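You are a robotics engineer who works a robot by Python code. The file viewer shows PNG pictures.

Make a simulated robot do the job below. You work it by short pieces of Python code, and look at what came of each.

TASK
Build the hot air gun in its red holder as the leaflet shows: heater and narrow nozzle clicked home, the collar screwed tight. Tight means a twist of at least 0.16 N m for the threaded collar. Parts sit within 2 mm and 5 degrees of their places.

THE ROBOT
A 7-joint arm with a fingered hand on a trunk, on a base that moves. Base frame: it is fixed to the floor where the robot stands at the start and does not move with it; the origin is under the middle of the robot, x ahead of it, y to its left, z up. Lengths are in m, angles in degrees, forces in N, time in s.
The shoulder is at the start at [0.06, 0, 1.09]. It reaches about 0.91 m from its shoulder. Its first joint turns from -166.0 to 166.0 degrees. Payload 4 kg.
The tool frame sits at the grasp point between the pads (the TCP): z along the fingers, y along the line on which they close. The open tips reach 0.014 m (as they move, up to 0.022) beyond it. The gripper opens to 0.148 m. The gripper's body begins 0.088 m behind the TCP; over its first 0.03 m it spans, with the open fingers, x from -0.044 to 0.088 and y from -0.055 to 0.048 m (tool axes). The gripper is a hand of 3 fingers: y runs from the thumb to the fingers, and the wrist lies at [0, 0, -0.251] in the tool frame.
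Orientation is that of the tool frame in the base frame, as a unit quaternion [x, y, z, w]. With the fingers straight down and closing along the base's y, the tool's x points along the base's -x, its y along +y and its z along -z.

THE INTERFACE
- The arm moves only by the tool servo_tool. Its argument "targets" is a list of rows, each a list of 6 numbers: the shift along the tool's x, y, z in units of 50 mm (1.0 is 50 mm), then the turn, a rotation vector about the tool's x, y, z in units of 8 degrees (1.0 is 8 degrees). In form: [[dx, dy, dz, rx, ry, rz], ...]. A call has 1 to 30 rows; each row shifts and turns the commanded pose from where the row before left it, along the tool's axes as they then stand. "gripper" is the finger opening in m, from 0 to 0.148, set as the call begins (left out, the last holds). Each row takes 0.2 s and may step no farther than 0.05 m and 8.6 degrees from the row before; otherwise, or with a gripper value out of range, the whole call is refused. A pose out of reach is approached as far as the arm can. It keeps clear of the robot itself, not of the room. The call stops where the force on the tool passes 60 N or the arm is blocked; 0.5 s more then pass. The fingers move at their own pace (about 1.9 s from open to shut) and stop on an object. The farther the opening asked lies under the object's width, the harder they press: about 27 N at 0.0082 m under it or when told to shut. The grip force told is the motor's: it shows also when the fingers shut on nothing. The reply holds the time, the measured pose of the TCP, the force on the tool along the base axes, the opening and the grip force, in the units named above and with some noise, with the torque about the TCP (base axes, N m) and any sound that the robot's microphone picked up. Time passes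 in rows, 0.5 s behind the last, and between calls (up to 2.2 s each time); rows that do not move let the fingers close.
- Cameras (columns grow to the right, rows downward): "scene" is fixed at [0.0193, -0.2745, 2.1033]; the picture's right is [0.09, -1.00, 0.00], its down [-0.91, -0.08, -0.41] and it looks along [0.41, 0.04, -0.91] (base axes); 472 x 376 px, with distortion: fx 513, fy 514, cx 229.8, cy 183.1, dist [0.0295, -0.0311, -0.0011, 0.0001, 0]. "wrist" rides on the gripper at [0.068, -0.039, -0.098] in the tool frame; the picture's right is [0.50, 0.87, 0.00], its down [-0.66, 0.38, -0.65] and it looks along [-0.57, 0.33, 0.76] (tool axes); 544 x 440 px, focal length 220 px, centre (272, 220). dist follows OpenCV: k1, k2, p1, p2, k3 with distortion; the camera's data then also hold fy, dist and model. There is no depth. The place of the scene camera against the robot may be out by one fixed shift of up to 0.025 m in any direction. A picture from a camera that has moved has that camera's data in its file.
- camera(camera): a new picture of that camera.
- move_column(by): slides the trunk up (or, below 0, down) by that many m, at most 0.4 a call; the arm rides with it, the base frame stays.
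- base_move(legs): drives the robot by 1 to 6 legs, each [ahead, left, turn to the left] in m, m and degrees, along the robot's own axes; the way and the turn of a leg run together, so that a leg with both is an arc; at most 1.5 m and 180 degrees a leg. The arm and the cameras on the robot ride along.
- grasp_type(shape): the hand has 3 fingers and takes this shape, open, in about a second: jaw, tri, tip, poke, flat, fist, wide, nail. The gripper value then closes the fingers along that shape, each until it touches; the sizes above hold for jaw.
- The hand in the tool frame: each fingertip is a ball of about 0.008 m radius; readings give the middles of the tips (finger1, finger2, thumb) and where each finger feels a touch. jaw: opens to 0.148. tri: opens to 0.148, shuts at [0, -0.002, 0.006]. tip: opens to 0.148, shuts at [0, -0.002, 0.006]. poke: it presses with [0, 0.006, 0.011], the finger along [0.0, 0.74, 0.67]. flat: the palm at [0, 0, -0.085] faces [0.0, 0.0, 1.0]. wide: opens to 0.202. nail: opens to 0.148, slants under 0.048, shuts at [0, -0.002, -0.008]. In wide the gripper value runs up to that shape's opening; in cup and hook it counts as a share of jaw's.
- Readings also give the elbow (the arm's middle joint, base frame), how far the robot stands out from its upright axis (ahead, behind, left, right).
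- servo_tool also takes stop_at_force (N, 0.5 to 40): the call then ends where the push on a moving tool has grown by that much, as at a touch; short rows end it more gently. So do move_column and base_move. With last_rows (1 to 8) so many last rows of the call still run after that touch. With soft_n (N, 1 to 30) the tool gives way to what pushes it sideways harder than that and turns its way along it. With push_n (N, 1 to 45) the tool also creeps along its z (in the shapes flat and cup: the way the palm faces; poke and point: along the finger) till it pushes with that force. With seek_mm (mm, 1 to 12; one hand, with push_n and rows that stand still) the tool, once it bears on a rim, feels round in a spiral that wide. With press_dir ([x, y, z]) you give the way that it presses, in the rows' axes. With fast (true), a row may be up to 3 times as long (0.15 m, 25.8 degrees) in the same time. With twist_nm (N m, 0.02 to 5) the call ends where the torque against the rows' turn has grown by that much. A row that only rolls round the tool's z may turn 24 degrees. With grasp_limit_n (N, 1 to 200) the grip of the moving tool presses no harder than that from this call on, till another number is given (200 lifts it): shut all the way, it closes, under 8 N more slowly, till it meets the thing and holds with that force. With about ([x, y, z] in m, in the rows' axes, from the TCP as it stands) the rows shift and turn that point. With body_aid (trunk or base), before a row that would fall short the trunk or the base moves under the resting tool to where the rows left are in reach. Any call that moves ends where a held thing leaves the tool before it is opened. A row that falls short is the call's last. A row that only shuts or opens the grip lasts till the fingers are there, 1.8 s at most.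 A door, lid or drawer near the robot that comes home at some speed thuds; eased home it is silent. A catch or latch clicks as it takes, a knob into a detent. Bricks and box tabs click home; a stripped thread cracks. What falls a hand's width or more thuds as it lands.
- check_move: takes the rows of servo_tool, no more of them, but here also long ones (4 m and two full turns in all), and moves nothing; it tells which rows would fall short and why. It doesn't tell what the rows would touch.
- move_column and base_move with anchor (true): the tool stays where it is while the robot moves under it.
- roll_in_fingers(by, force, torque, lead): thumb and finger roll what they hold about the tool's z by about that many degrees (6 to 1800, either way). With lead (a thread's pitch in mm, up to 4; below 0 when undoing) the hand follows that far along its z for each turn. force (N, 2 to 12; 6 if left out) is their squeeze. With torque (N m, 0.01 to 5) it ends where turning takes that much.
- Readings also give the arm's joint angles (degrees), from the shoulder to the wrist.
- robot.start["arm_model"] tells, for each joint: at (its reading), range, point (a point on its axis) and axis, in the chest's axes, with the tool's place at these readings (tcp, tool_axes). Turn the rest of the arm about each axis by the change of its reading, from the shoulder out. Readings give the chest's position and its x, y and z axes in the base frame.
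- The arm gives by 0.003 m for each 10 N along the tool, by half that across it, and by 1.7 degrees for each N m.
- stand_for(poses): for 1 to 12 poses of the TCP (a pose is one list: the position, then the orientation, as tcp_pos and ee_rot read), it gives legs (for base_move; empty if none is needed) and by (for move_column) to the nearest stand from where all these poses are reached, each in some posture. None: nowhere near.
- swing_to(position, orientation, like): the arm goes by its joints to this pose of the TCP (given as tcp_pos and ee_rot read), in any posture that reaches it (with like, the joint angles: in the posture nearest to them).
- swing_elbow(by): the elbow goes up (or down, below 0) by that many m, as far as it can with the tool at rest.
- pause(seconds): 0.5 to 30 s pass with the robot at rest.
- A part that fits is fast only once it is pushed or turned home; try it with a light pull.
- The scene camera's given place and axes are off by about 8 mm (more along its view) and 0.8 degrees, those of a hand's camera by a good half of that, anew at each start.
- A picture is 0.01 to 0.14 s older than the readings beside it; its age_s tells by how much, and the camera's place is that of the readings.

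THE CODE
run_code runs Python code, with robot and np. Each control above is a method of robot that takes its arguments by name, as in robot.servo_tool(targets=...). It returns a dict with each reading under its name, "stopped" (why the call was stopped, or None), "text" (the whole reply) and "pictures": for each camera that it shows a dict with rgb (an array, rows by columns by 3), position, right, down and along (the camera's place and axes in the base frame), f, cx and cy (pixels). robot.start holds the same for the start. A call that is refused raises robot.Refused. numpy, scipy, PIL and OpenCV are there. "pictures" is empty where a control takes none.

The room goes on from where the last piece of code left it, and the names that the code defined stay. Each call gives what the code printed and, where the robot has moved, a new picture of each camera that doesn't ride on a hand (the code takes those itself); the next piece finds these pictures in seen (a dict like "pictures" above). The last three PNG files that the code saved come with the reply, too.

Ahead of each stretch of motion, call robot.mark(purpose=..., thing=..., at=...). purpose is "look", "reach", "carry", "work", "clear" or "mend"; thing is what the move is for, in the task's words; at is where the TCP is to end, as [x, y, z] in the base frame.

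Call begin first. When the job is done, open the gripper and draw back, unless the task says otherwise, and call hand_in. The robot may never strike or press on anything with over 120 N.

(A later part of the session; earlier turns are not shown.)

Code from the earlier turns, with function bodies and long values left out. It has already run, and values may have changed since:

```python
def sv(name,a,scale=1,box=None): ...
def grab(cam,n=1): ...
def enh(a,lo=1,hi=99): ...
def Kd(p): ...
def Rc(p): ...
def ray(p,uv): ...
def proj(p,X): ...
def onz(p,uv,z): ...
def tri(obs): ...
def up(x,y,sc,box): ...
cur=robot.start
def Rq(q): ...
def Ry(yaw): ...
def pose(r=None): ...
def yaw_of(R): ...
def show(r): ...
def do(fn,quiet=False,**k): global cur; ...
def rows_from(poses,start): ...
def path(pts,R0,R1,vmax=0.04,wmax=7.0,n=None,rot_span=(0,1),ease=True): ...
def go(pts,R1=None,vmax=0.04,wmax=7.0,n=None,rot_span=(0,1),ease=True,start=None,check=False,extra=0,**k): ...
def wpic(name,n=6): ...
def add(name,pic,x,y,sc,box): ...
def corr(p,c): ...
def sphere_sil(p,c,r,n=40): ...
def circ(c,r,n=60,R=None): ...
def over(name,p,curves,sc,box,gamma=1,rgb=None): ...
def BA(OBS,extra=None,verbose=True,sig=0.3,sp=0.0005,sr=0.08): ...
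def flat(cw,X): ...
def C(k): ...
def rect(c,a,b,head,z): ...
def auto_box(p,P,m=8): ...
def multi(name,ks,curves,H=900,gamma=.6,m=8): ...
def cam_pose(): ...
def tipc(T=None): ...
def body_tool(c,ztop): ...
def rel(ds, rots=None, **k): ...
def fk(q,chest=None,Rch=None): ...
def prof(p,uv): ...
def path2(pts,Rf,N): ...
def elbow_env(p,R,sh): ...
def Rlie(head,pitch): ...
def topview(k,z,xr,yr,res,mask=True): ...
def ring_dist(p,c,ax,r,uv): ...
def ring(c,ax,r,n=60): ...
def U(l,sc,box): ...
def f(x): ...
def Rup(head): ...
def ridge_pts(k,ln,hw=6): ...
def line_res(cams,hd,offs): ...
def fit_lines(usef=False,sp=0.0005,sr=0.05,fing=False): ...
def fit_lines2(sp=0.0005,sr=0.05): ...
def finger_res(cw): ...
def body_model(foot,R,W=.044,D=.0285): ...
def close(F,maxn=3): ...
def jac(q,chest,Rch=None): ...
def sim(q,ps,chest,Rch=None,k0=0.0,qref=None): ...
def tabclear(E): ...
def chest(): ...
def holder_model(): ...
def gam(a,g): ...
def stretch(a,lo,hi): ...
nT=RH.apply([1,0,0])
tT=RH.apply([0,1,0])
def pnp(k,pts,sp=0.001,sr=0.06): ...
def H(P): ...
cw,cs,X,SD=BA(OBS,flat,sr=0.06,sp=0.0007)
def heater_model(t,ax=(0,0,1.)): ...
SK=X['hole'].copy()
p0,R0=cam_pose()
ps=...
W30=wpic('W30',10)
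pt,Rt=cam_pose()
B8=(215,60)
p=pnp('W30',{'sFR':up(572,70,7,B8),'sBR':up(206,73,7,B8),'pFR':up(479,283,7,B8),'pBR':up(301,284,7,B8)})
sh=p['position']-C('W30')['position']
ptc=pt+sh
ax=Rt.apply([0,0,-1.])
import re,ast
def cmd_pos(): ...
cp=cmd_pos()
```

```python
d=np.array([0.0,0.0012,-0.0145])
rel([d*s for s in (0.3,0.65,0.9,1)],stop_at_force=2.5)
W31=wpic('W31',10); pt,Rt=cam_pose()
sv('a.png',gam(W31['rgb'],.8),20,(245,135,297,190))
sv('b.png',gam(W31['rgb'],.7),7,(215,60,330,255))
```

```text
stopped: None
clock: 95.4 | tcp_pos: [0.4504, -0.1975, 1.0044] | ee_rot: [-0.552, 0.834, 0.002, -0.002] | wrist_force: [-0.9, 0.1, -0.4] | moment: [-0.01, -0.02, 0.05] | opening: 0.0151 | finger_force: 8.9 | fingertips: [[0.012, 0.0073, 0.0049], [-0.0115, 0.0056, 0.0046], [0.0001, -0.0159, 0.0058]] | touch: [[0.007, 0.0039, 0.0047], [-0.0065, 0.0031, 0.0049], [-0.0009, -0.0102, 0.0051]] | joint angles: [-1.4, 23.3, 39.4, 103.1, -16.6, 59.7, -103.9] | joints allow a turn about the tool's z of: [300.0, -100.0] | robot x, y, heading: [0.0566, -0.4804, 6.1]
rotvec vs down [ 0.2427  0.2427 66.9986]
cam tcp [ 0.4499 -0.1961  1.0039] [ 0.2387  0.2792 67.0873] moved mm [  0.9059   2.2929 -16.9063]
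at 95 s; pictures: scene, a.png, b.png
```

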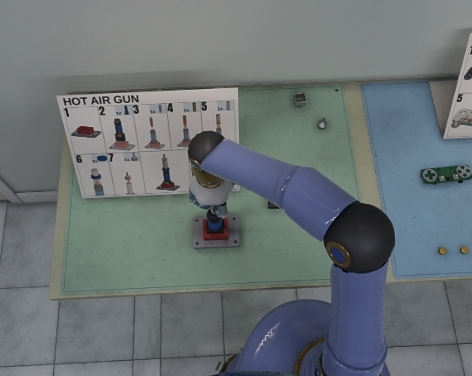

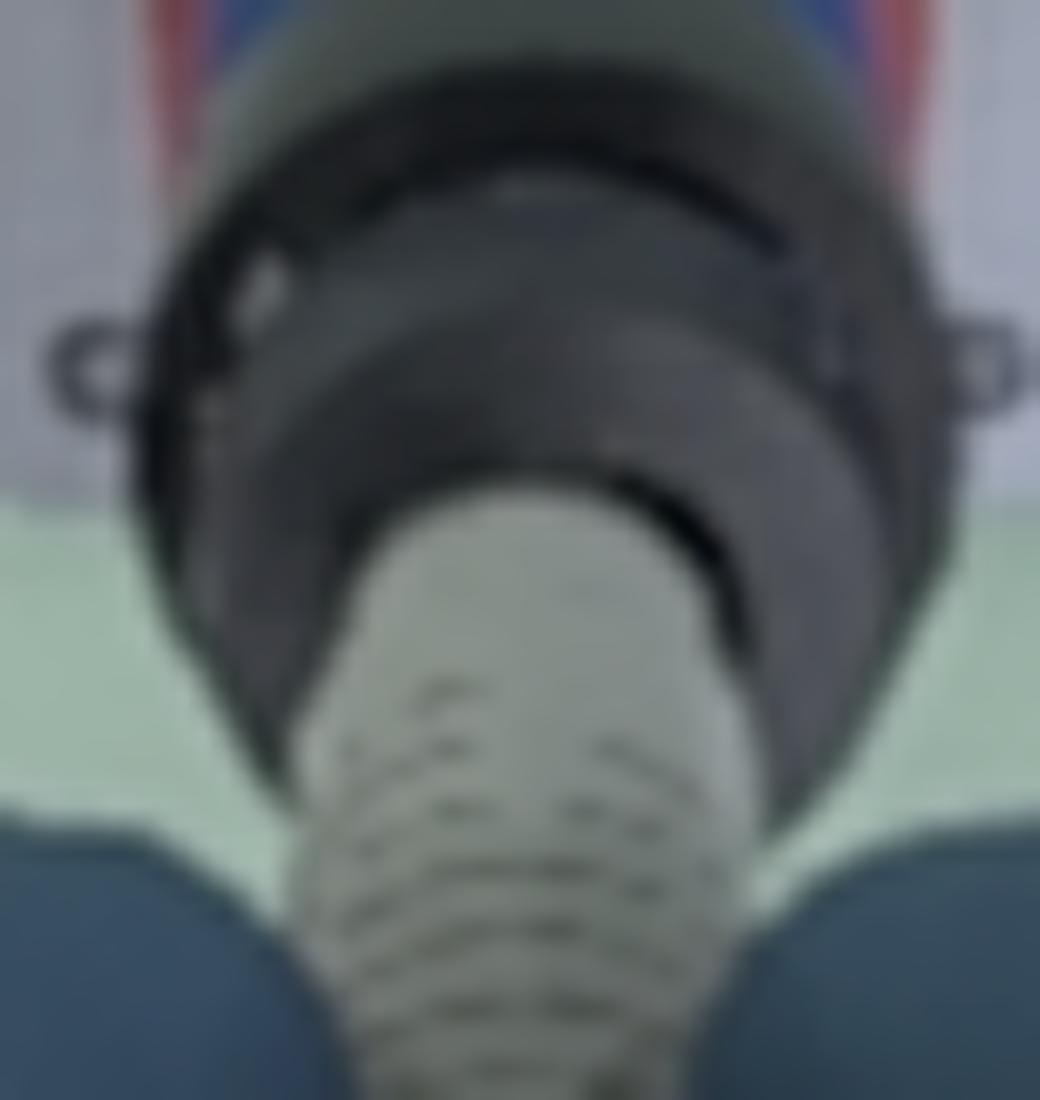

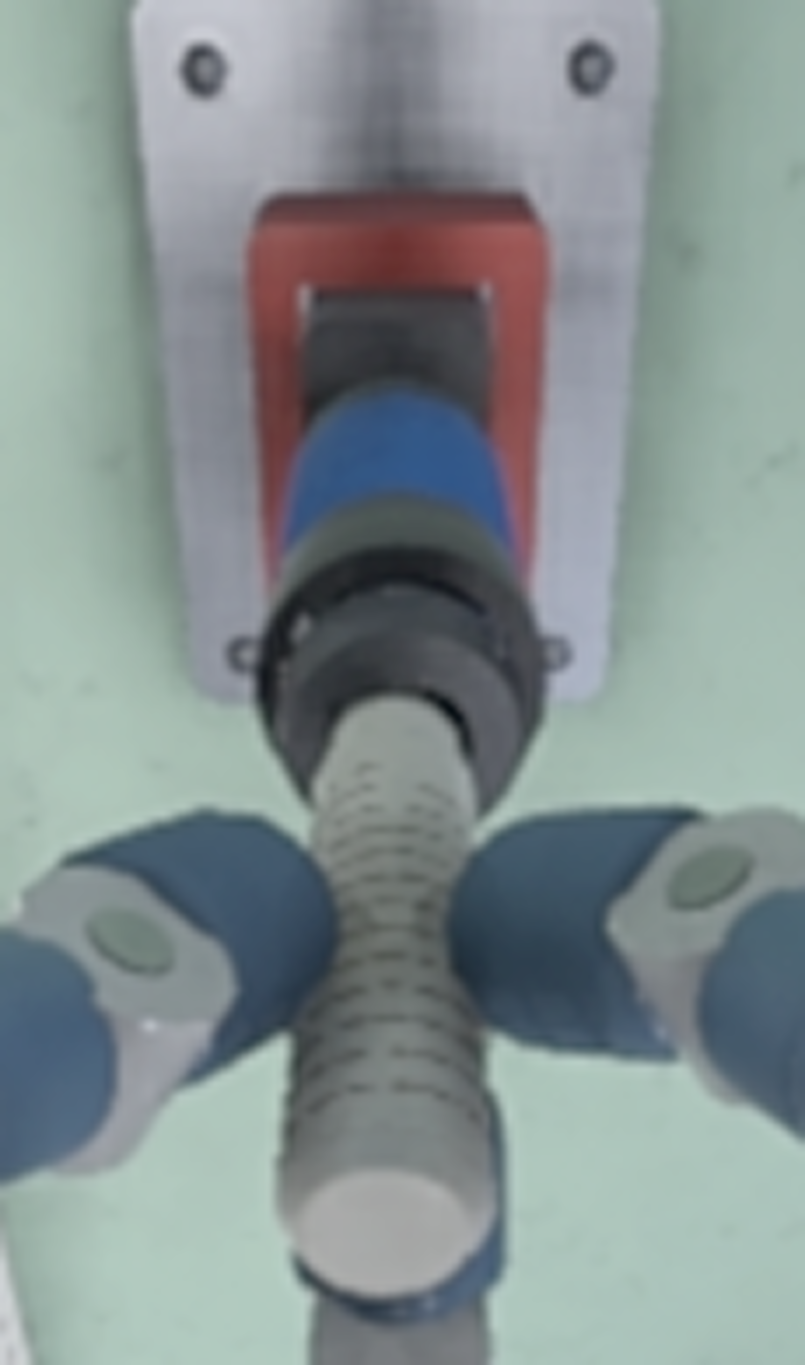

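```python
d=np.array([-0.0005,0,0])
rel([d]+[d+[0,0,-z] for z in np.arange(0.001,0.0165,0.0012)],stop_at_force=4)
W32=wpic('W32',6)
sv('a.png',gam(W32['rgb'],.8),14,(235,130,310,210))
```

```text
stopped: stopped in row 12: the force on the tool changed by as much as was asked; the commanded pose now lies on the row's line, as far along as the tool got
clock: 98.3 | tcp_pos: [0.4498, -0.1955, 0.9956] | ee_rot: [-0.552, 0.834, 0.002, -0.002] | wrist_force: [0.8, 0.3, 0.6] | moment: [0.01, -0.01, 0.04] | opening: 0.015 | finger_force: 8.8 | fingertips: [[0.0123, 0.0058, 0.0059], [-0.0115, 0.0056, 0.0046], [0.0001, -0.0159, 0.0058]] | touch: [[0.0071, 0.0038, 0.0047], [-0.0071, 0.0027, 0.0058], [-0.0006, -0.0096, 0.0054]] | joint angles: [-1.6, 23.8, 39.0, 104.0, -17.1, 58.4, -103.4] | joints allow a turn about the tool's z of: [300.0, -100.0] | robot x, y, heading: [0.0566, -0.4804, 6.1] | stopped in row 12: the force on the tool changed by as much as was asked; the commanded pose now lies on the row's line, as far along as the tool got
rotvec vs down [ 0.2427  0.2427 66.9986]
cam tcp [ 0.449  -0.1966  0.9963] [ 0.2201  0.1906 67.1019] moved mm [-0.8829 -0.5479 -7.5708]
at 98 s; pictures: scene, a.png
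```

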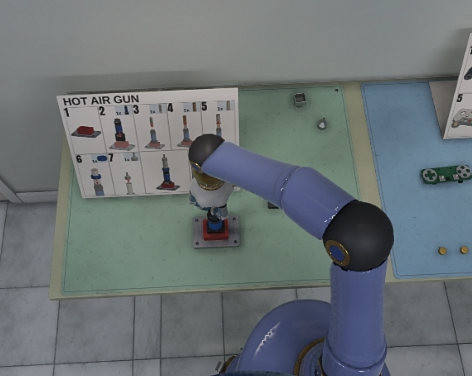

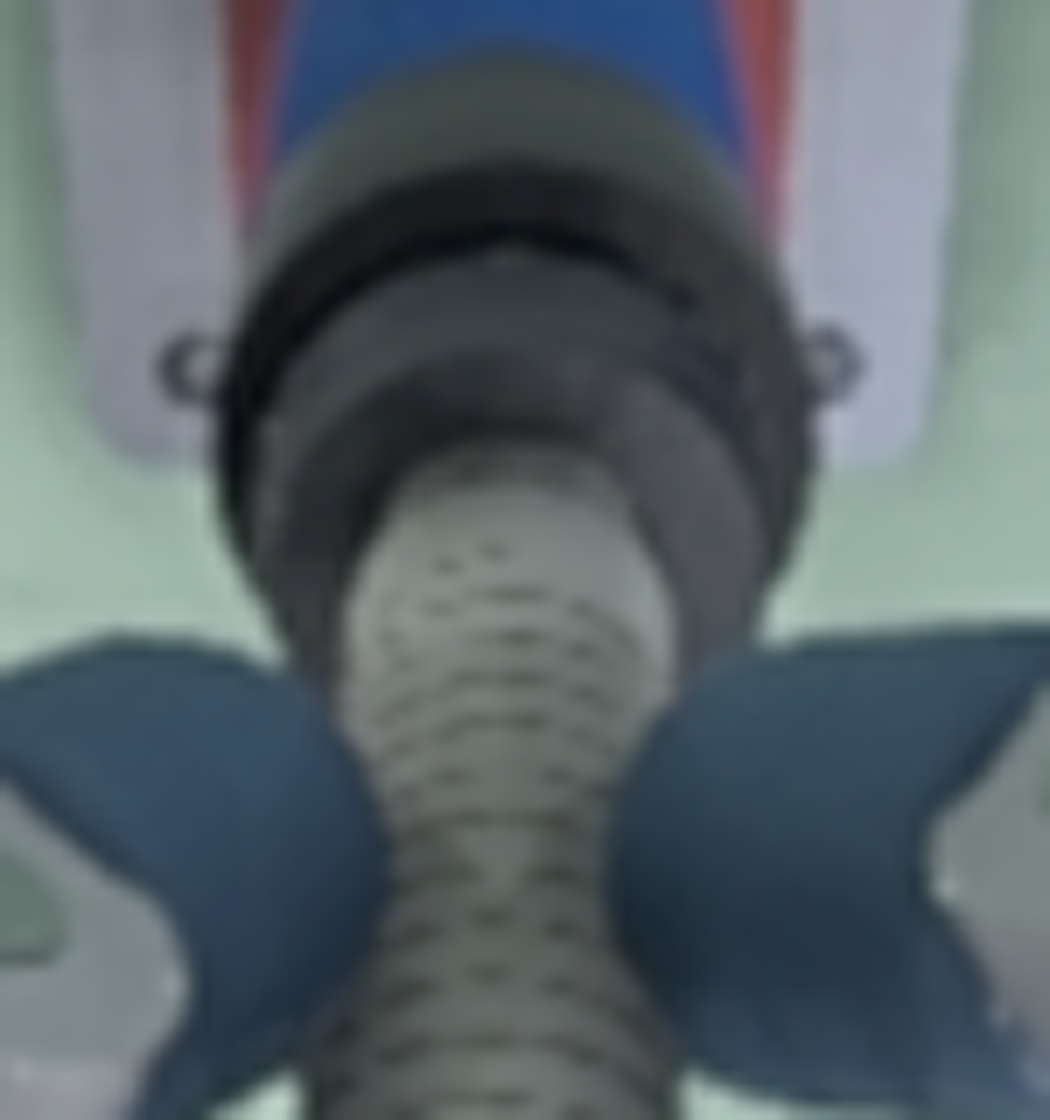

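```python
robot.mark(purpose='work',thing='press the heater home until it clicks',at=[0.449,-0.1966,0.991])
r=rel([[0,0,-z] for z in np.arange(0.001,0.0125,0.001)],stop_at_force=14)
W33=wpic('W33',6)
sv('a.png',np.hstack([gam(w['rgb'],.8)[130:260,235:310] for w in (W32,W33)]),9)
```

```text
stopped: None
clock: 101.0 | tcp_pos: [0.4495, -0.1953, 0.9883] | ee_rot: [-0.553, 0.833, 0.001, 0.002] | wrist_force: [-0.1, -0.6, 12.5] | moment: [-0.02, -0.03, -0.03] | opening: 0.0156 | finger_force: 9.4 | fingertips: [[0.0123, 0.0058, 0.0059], [-0.0115, 0.0056, 0.0046], [0.0001, -0.0159, 0.0058]] | touch: [[0.0074, 0.0037, 0.0048], [-0.0069, 0.0021, 0.005], [-0.0001, -0.0097, 0.0044]] | joint angles: [-2.1, 24.5, 38.7, 104.6, -17.9, 57.1, -102.8] | joints allow a turn about the tool's z of: [300.0, -100.0] | robot x, y, heading: [0.0566, -0.4804, 6.1] | heard: snap
rotvec vs down [ 0.1214 -0.2429 67.1575]
cam tcp [ 0.4485 -0.1951  0.9883] [ 0.1764 -0.1181 67.0942] moved mm [-0.5307  1.5198 -8.0722]
at 101 s; pictures: scene, a.png
```

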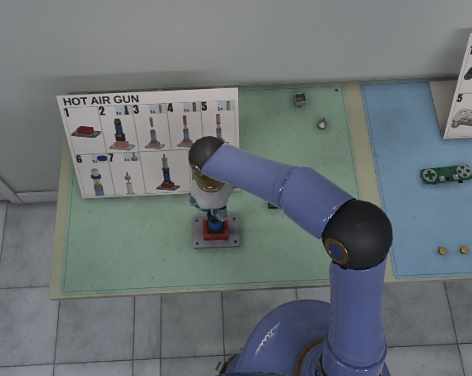

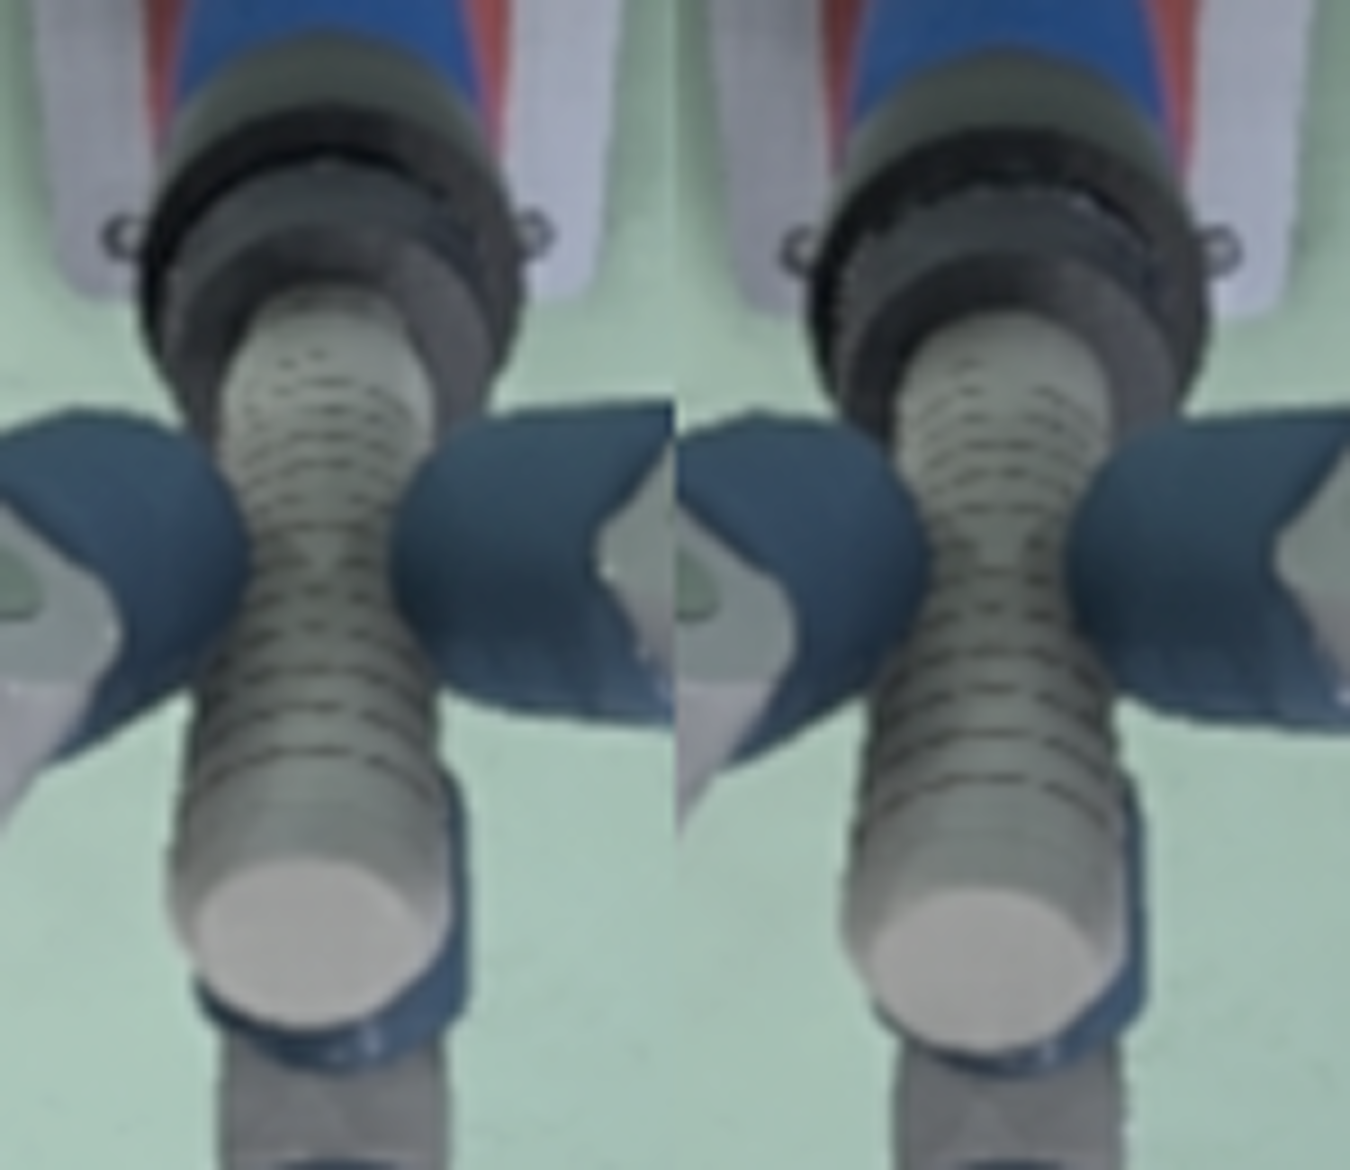

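```python
robot.mark(purpose='work',thing='check the heater with a light pull',at=[0.449,-0.196,0.992])
r=rel([[0,0,z] for z in (0.002,0.004,0.006,0.0078,0.0078,0.0078,0.0078)])
W34=wpic('W34',6)
sv('a.png',np.hstack([gam(w['rgb'],.8)[60:260,225:320] for w in (W33,W34)]),6)
```

```text
stopped: None
clock: 102.5 | tcp_pos: [0.4513, -0.1957, 0.9913] | ee_rot: [-0.553, 0.833, 0.002, -0.001] | wrist_force: [-0.1, 0.6, -2.2] | mean force: [-0.08, -0.21, -1.51] | moment: [-0.07, 0.01, 0.0] | opening: 0.0151 | finger_force: 9.6 | fingertips: [[0.0123, 0.0058, 0.0059], [-0.0115, 0.0056, 0.0046], [0.0001, -0.0159, 0.0058]] | touch: [[0.0068, 0.0049, 0.0049], [-0.0074, 0.0031, 0.0051], [-0.0012, -0.01, 0.0047]] | joint angles: [-1.9, 24.3, 38.8, 104.2, -17.5, 57.8, -103.0] | joints allow a turn about the tool's z of: [300.0, -100.0] | robot x, y, heading: [0.0566, -0.4804, 6.1]
rotvec vs down [ 0.2429  0.1214 67.1575]
cam tcp [ 0.449  -0.1953  0.9911] [ 0.16    0.1993 67.0822] moved mm [ 0.5    -0.2059  2.7967]
at 103 s; pictures: scene, a.png
```

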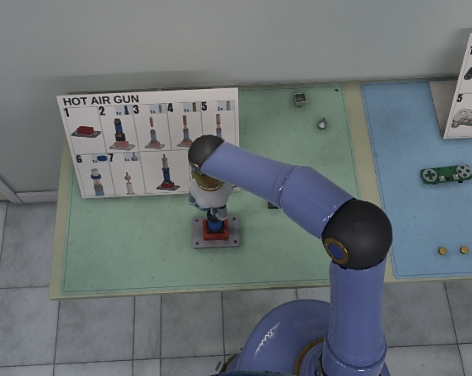

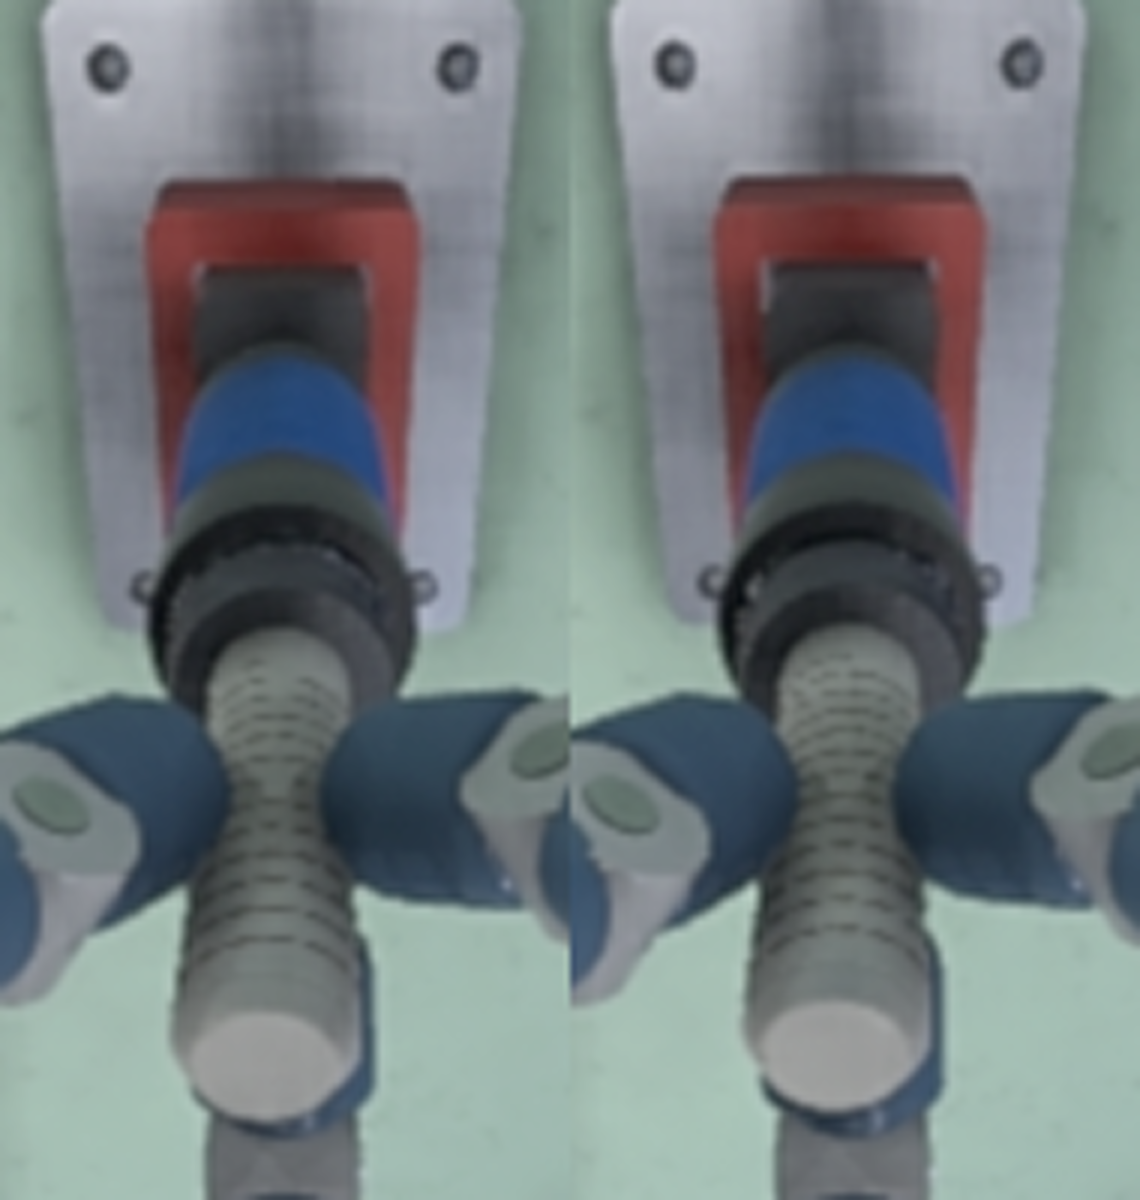

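```python
robot.mark(purpose='clear',thing='heater',at=[0.449,-0.196,1.045])
rel([[0,0,-0.0015],[0,0,-0.0028]],quiet=True); print(cur['wrist_force'])
do('servo_tool',targets=[[0]*6],gripper=0.05,quiet=True); print(cur['opening'])
W35=wpic('W35',8)
robot.mark(purpose='reach',thing='tan sleeve',at=[0.562,-0.423,0.858])
p0,R0=cam_pose(); SL=X['stop']
go([p0+[0,0,0.04],p0+[0.012,-0.025,0.062],[0.53,-0.36,1.02],[SL[0],SL[1],0.96]],Ry(35),start=(p0,R0),vmax=0.04,gripper=0.10,rot_span=(.2,1))
W36=wpic('W36',10); print(cam_pose()[0])
sv('a.png',gam(W35['rgb'],.7),6,(205,60,340,265))
sv('b.png',gam(W36['rgb'],.8),2.5)
```

```text
cam tcp [ 0.4479 -0.1961  0.9891] [ 0.1612  0.1193 67.1545] moved mm [-1.0913 -0.8388 -1.9523]
[0.3, 0.6, 0.8]
0.0507
stopped: None
clock: 107.6 | tcp_pos: [0.5643, -0.4237, 0.9602] | ee_rot: [-0.299, 0.954, 0.003, 0.002] | wrist_force: [-0.1, 0.2, -1.1] | moment: [-0.02, -0.01, -0.01] | opening: 0.0973 | finger_force: 0.0 | fingertips: [[0.0499, 0.0283, 0.0063], [-0.051, 0.0297, 0.0062], [-0.0004, -0.0579, 0.0061]] | joint angles: [20.0, 26.8, 25.0, 102.7, -13.4, 53.1, -107.9] | joints allow a turn about the tool's z of: [340.0, -100.0] | robot x, y, heading: [0.0566, -0.4804, 6.1]
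rotvec vs down [ 0.3492 -0.2328 34.8036]
rows 12 err mm [ 2.2292 -0.6912  0.2   ]
[ 0.5612 -0.4232  0.96  ]
at 108 s; pictures: scene, a.png, b.png
```

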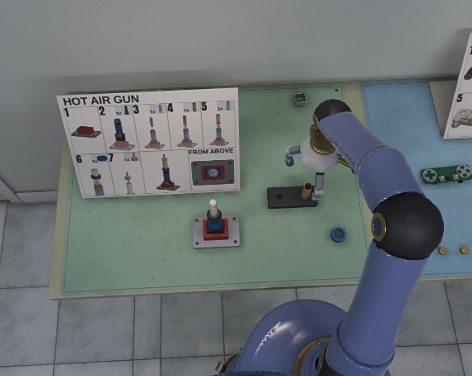

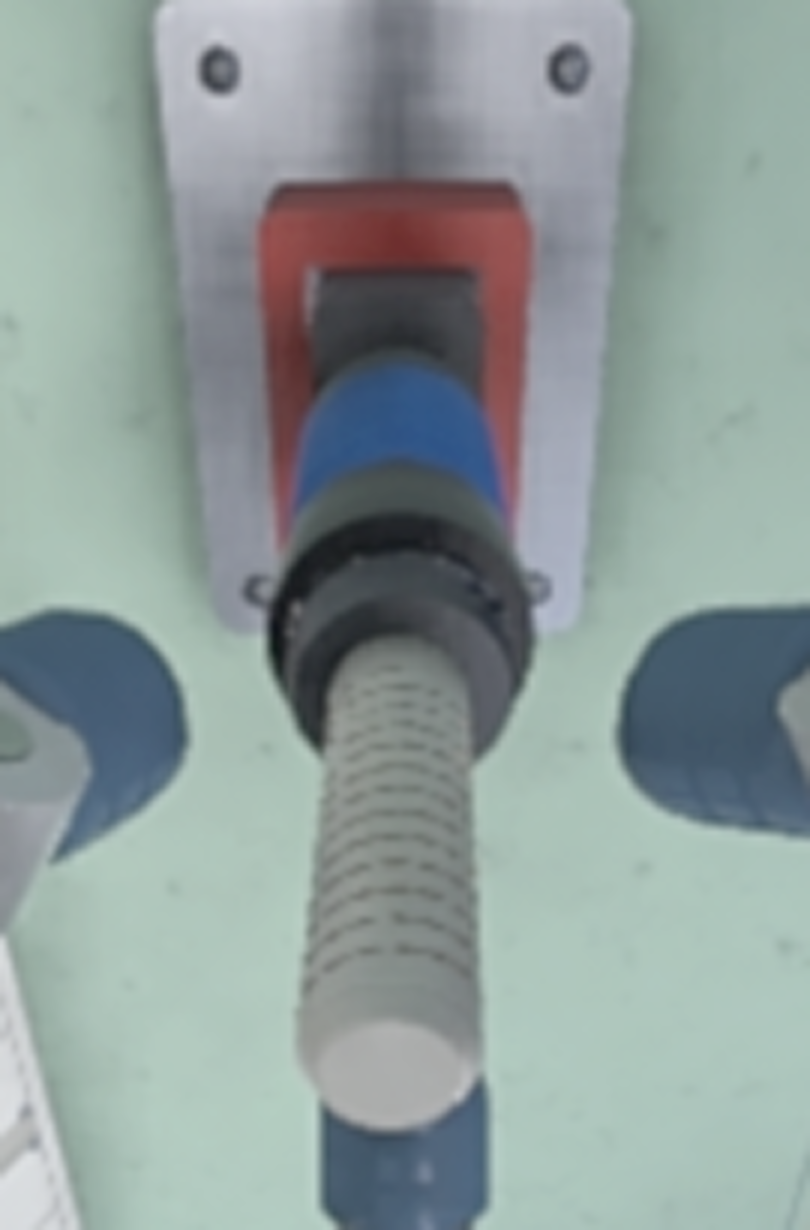

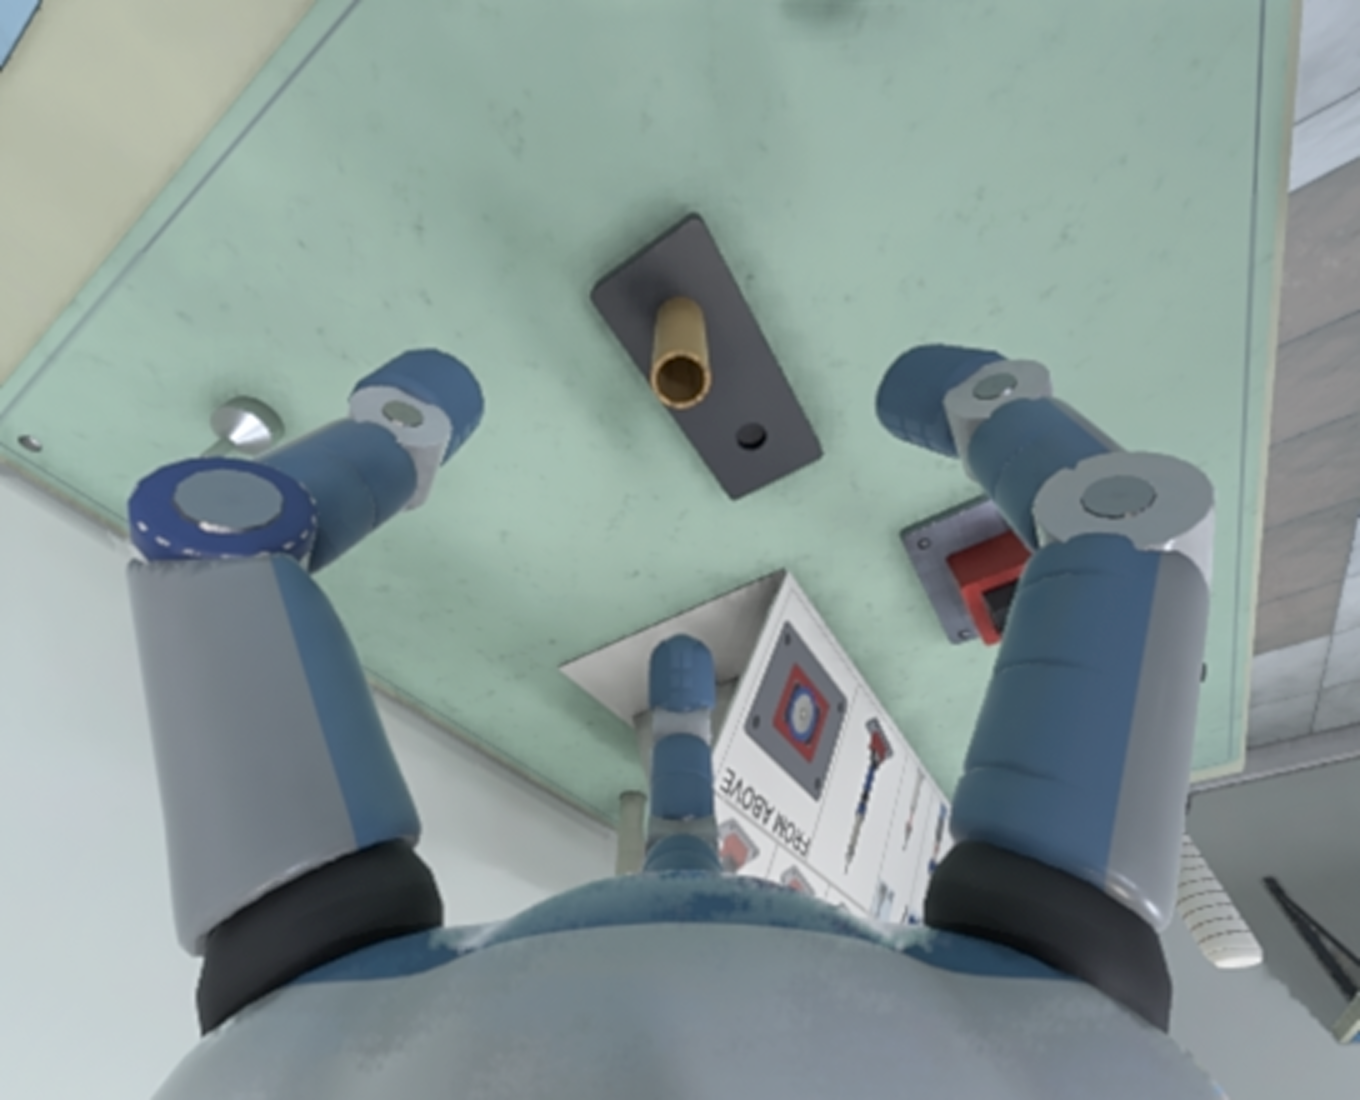

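```python
sv('a.png',np.hstack([W36['rgb'][112:172,250:295],W36['rgb'][300:360,230:275]]),14)
p=C('W36'); print(onz(p,up(681,380,2.5,(0,0)),SL[2]),SL,cmd_pos(),cam_pose()[0])
for k,xy in (('W36',(633,799)),('W29',(236,836))):
    P=onz(C(k),up(*xy,2.5,(0,0)),0.804); print(k,P,P@nT,P@tT)
for k,xy in (('W36',(559,666)),('W36',(786,570)),('W29',(182,635)),('W29',(617,632))):
    P=onz(C(k),up(*xy,2.5,(0,0)),0.806); print('stand',k,P,P@nT,P@tT)
o,v=ray(C('W29'),up(170,972,2.5,(0,0)))
for z in (0.87,0.88,0.89): P=o+v*(z-o[2])/v[2]; print(P,P@nT,P@tT)
```

```text
[ 0.561  -0.4223  0.8759] [ 0.5621 -0.423   0.8759] [ 0.5624 -0.4246  0.9615] [ 0.5612 -0.4232  0.96  ]
W36 [ 0.8078 -0.0111  0.804 ] 0.8001556826333127 -0.1113997198328281
W29 [ 0.8114 -0.0199  0.804 ] 0.8026321129751467 -0.12057383266085495
stand W36 [ 0.7524 -0.2304  0.806 ] 0.7179649555650017 -0.3221432339358981
stand W36 [ 0.5667 -0.2516  0.806 ] 0.5310471899631527 -0.32010842692633773
stand W29 [ 0.7532 -0.2312  0.806 ] 0.7185872100734547 -0.32299206813887416
stand W29 [ 0.5685 -0.255   0.806 ] 0.5323815326605229 -0.3236565657216938
[0.8249 0.0167 0.87  ] 0.8205786175486298 -0.08597763581285046
[ 0.797  -0.0314  0.88  ] 0.786895374070254 -0.1302515242062097
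[ 0.7691 -0.0796  0.89  ] 0.7532121305918782 -0.17452541259956905
at 108 s; pictures: scene, a.png
```

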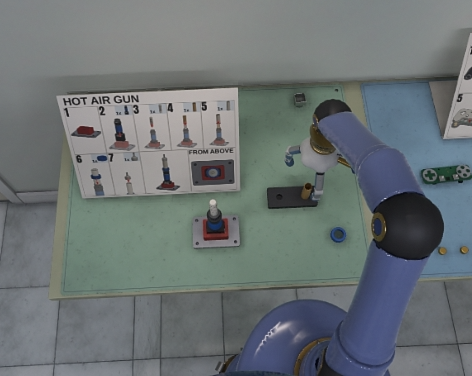

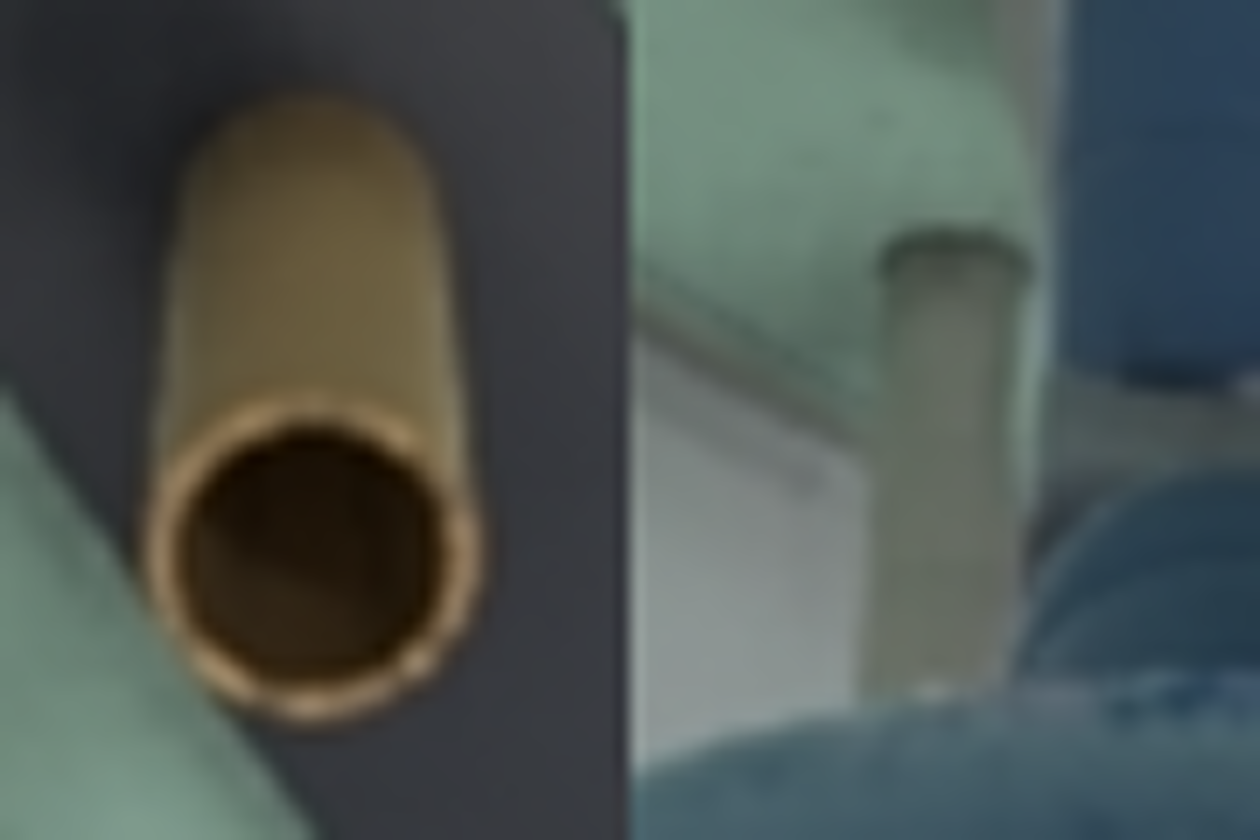

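```python
d=np.array([-0.0004,0.0013,0.858-0.961]); t=np.arange(1,8)/7; S=0.35*t+0.65*t*t*(3-2*t)
rel([d*[min(1,2*s),min(1,2*s),s] for s in S],gripper=0.042)
W37=wpic('W37',4); pt,Rt=cam_pose()
def sleeve_model(t,ax=(0,0,1.),L=.061):
    ax=np.array(ax,float); return [ring(t,ax,.0105),ring(t,ax,.009),ring(t-ax*L,ax,.0105)]
over('a.png',C('W37'),sleeve_model(SL)+[pt+Rt.apply([[0,0,-.018],[0,0,.043]])],7,(220,120,324,270),1)
```

```text
stopped: None
clock: 109.4 | tcp_pos: [0.56, -0.4235, 0.8581] | ee_rot: [-0.301, 0.954, 0.002, 0.003] | wrist_force: [-0.1, -0.3, -0.7] | moment: [0.01, 0.01, -0.02] | opening: 0.0413 | finger_force: 0.0 | fingertips: [[0.0245, 0.0141, 0.0056], [-0.0235, 0.0146, 0.0062], [0.0, -0.0292, 0.0065]] | joint angles: [16.5, 37.1, 20.8, 107.0, -19.3, 39.1, -103.2] | joints allow a turn about the tool's z of: [340.0, -100.0] | robot x, y, heading: [0.0566, -0.4804, 6.1]
rotvec vs down [ 0.2327 -0.3491 35.0222]
cam tcp [ 0.5595 -0.423   0.8591] [ 0.156  -0.1932 34.9563] moved mm [  -1.6798    0.2192 -100.872 ]
at 109 s; pictures: scene, a.png
```

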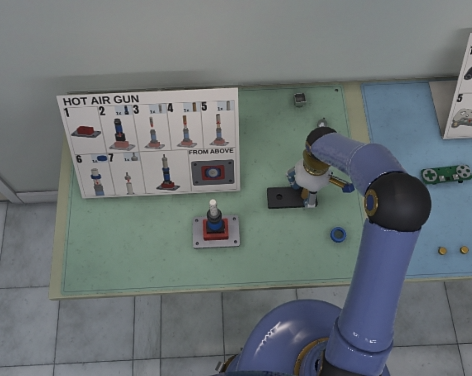

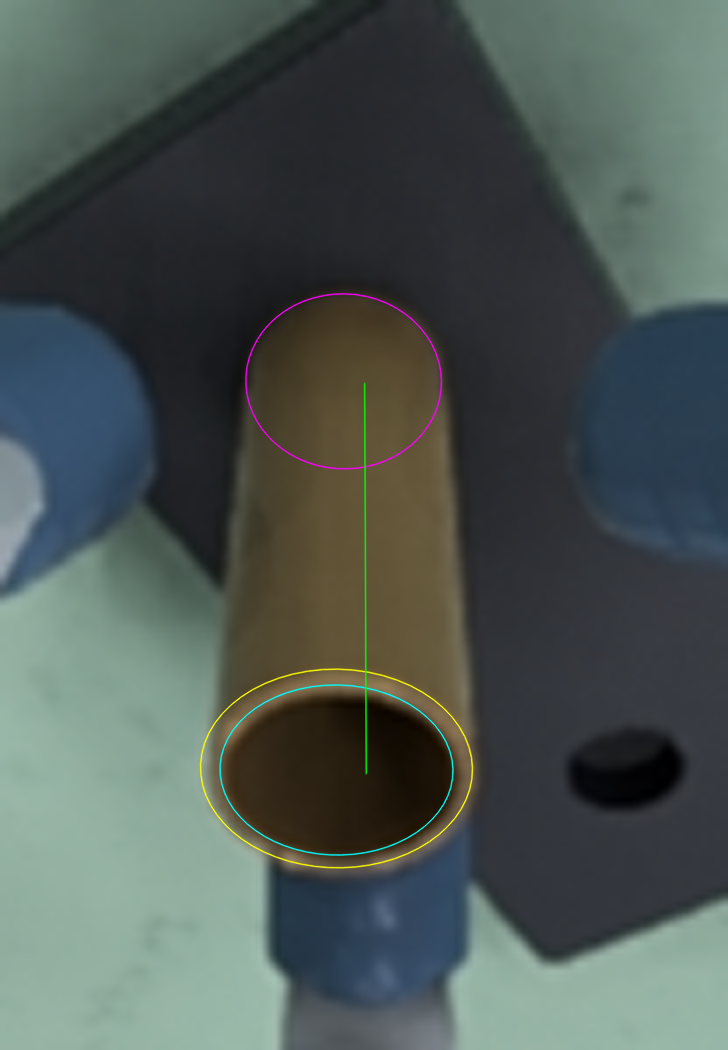

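```python
s2=onz(C('W37'),up(339,777,7,(220,120)),SL[2]); d=(s2-pt)*[1,1,0]; print(d)
def close_at(d,F):
    rel([d,d,d],gripper=0.0,grasp_limit_n=F,quiet=True)
    for i in range(4):
        if cur['finger_force']>0.8*F: break
        do('pause',seconds=0.7,quiet=True)
    show(cur); print(tipc())
close_at(d*[0.9,0.9,0],6)
W38=wpic('W38',6); pt,Rt=cam_pose(); print(pt)
over('a.png',C('W38'),sleeve_model(pt+Rt.apply([0,0,-(SL[2]-pt[2])]))+[pt+Rt.apply([[0,0,-.018],[0,0,.043]])],7,(220,120,324,270),1)
```

```text
[0.0025 0.0004 0.    ]
cam tcp [ 0.5641 -0.4238  0.858 ] [ 0.1915 -0.3461 34.9874] moved mm [ 4.5899 -0.7465 -1.1226]
stopped: None
clock: 113.2 | tcp_pos: [0.5638, -0.4236, 0.8583] | ee_rot: [-0.301, 0.954, 0.002, 0.003] | wrist_force: [-0.6, -0.2, 0.2] | mean force: [0.05, -0.32, 0.63] | moment: [0.0, 0.01, -0.01] | opening: 0.0129 | finger_force: 4.3 | fingertips: [[0.0156, 0.009, 0.0074], [-0.0144, 0.0077, 0.006], [0.0001, -0.0132, 0.0057]] | touch: [[0.009, 0.0086, 0.0066], [-0.0084, 0.0072, 0.006], [0.001, -0.0087, 0.0067]] | joint angles: [16.4, 37.5, 20.8, 106.2, -19.4, 39.5, -103.2] | robot x, y, heading: [0.0566, -0.4804, 6.1]
rotvec vs down [ 0.2327 -0.3491 35.0222]
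(array([0.0008, 0.0028]), np.float64(0.016010979130497))
[ 0.5641 -0.4238  0.8581]
at 113 s; pictures: scene, a.png
```

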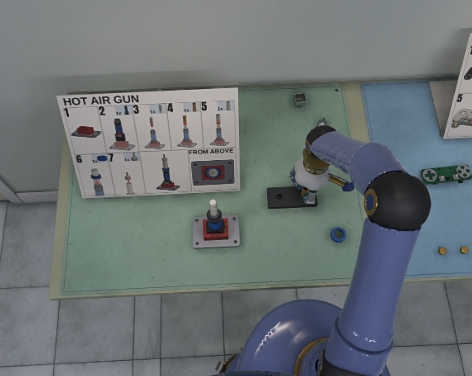

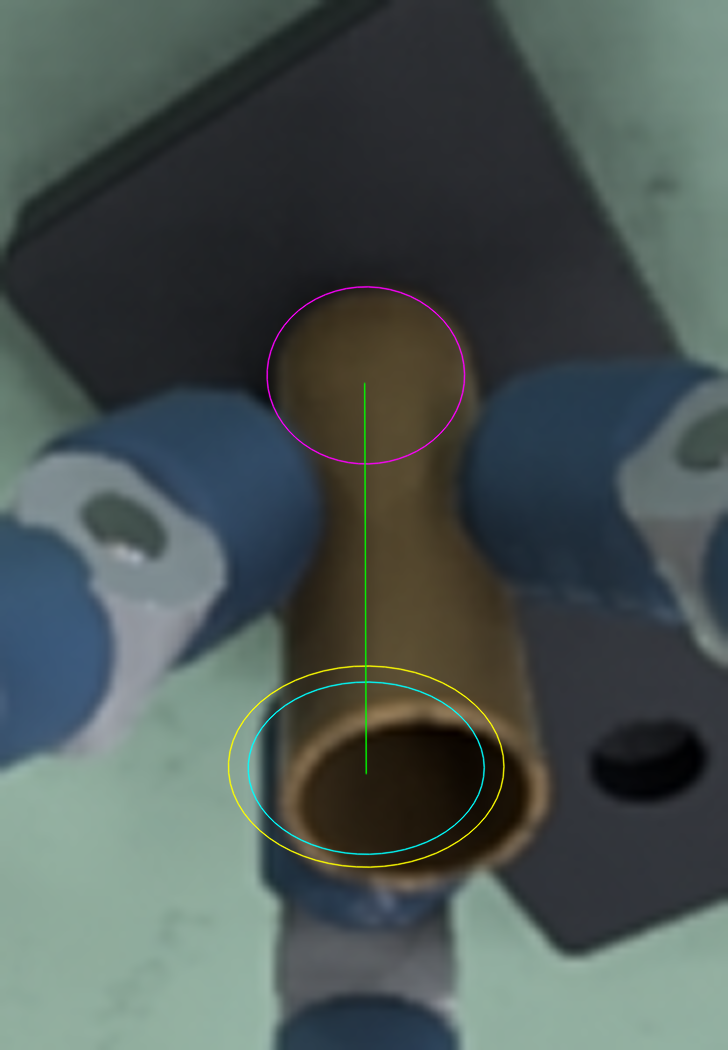

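```python
robot.mark(purpose='carry',thing='tan sleeve over the heater',at=[float(SK[0]),float(SK[1]),0.991])
p0,R0=cam_pose()
ps=[(p0+[-0.0005*i,0,z],R0) for i,z in enumerate((0.003,0.009,0.018,0.03))]+path([p0+[-0.0015,0,0.03],p0+[-0.003,0.003,0.07],[0.52,-0.335,1.04],[0.468,-0.23,1.072],[SK[0],SK[1],1.070]],R0,Ry(35),vmax=0.036)
do('servo_tool',targets=rows_from(ps,(p0,R0))); print(tipc())
W39=wpic('W39',10); pt,Rt=cam_pose(); print(pt,yaw_of(Rt))
sv('a.png',gam(W39['rgb'],.7),7,(205,55,345,255))
```

```text
stopped: None
clock: 117.1 | tcp_pos: [0.4511, -0.1945, 1.0675] | ee_rot: [-0.301, 0.954, 0.001, 0.001] | wrist_force: [0.4, 0.0, 0.5] | moment: [-0.03, -0.01, 0.0] | opening: 0.0133 | finger_force: 4.2 | fingertips: [[0.015, 0.0092, 0.0058], [-0.015, 0.0093, 0.0062], [0.0001, -0.0132, 0.0057]] | touch: [[0.0092, 0.0078, 0.0056], [-0.0095, 0.0075, 0.0062], [0.0002, -0.0077, 0.0064]] | joint angles: [-4.5, 18.0, 35.5, 96.4, -11.0, 69.0, -76.3] | joints allow a turn about the tool's z of: [260.0, -140.0] | robot x, y, heading: [0.0566, -0.4804, 6.1]
rotvec vs down [ 0.1164 -0.1164 35.0224]
(array([-0.   ,  0.003]), np.float64(0.01623632530062988))
[ 0.4499 -0.1927  1.0684] [ 0.0428 -0.069  35.0214]
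at 117 s; pictures: scene, a.png
```

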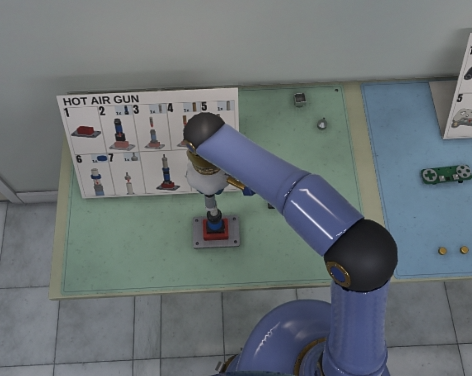

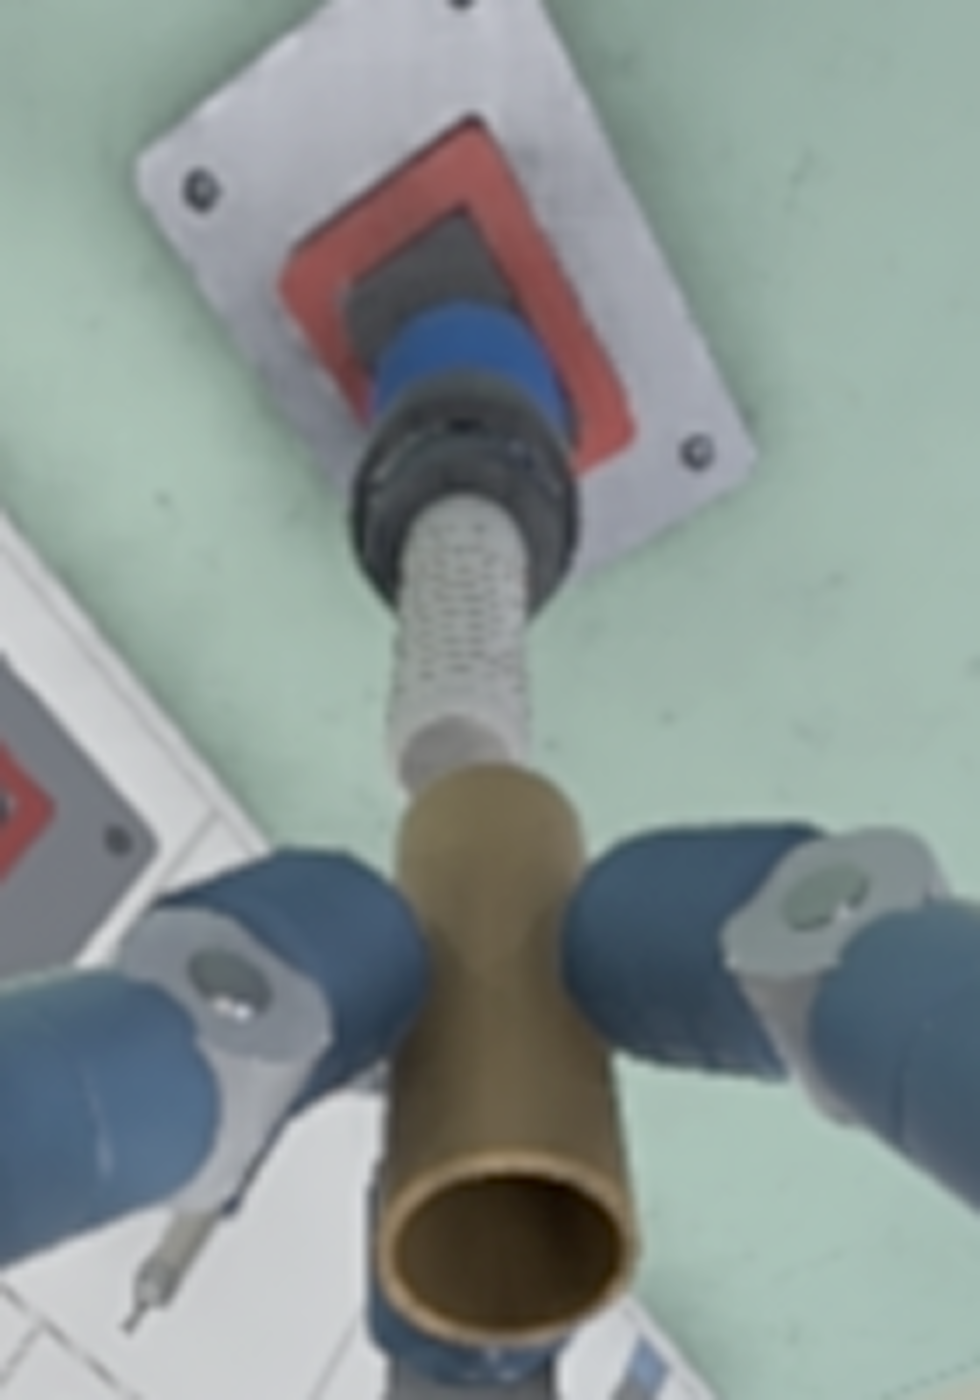

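```python
B=(205,55)
p=pnp('W39',{'sFL':up(698,452,7,B),'sBR':up(201,190,7,B),'pFR':up(466,207,7,B)})
ptc=pt+p['position']-C('W39')['position']; print(ptc)
HT=np.array([SK[0],SK[1],SK[2]+0.066])
over('a.png',p,heater_model(HT)+[circ(SK,.0135),circ(SK-[0,0,.014],.0175)],14,(245,105,305,185),.8)
sv('b.png',gam(W39['rgb'],.8),12,(245,150,310,255))
p35=pnp('W35',{'sFR':up(569,69,6,(205,60)),'sBR':up(219,70,6,(205,60))})
over('c.png',p35,heater_model(HT)+[circ(SK,.0135),circ(SK-[0,0,.014],.0175)],9,(235,135,310,260),.8)
```

```text
pnp shift mm [-0.5971 -1.1788 -0.1356] res [ 0.03  0.28  0.22  0.26 -0.23 -0.57]
[ 0.4493 -0.1939  1.0683]
pnp shift mm [ 0.005  -1.1454 -0.2577] res [-0.04 -0.05  0.04 -0.02]
at 117 s; pictures: a.png, b.png, c.png
```

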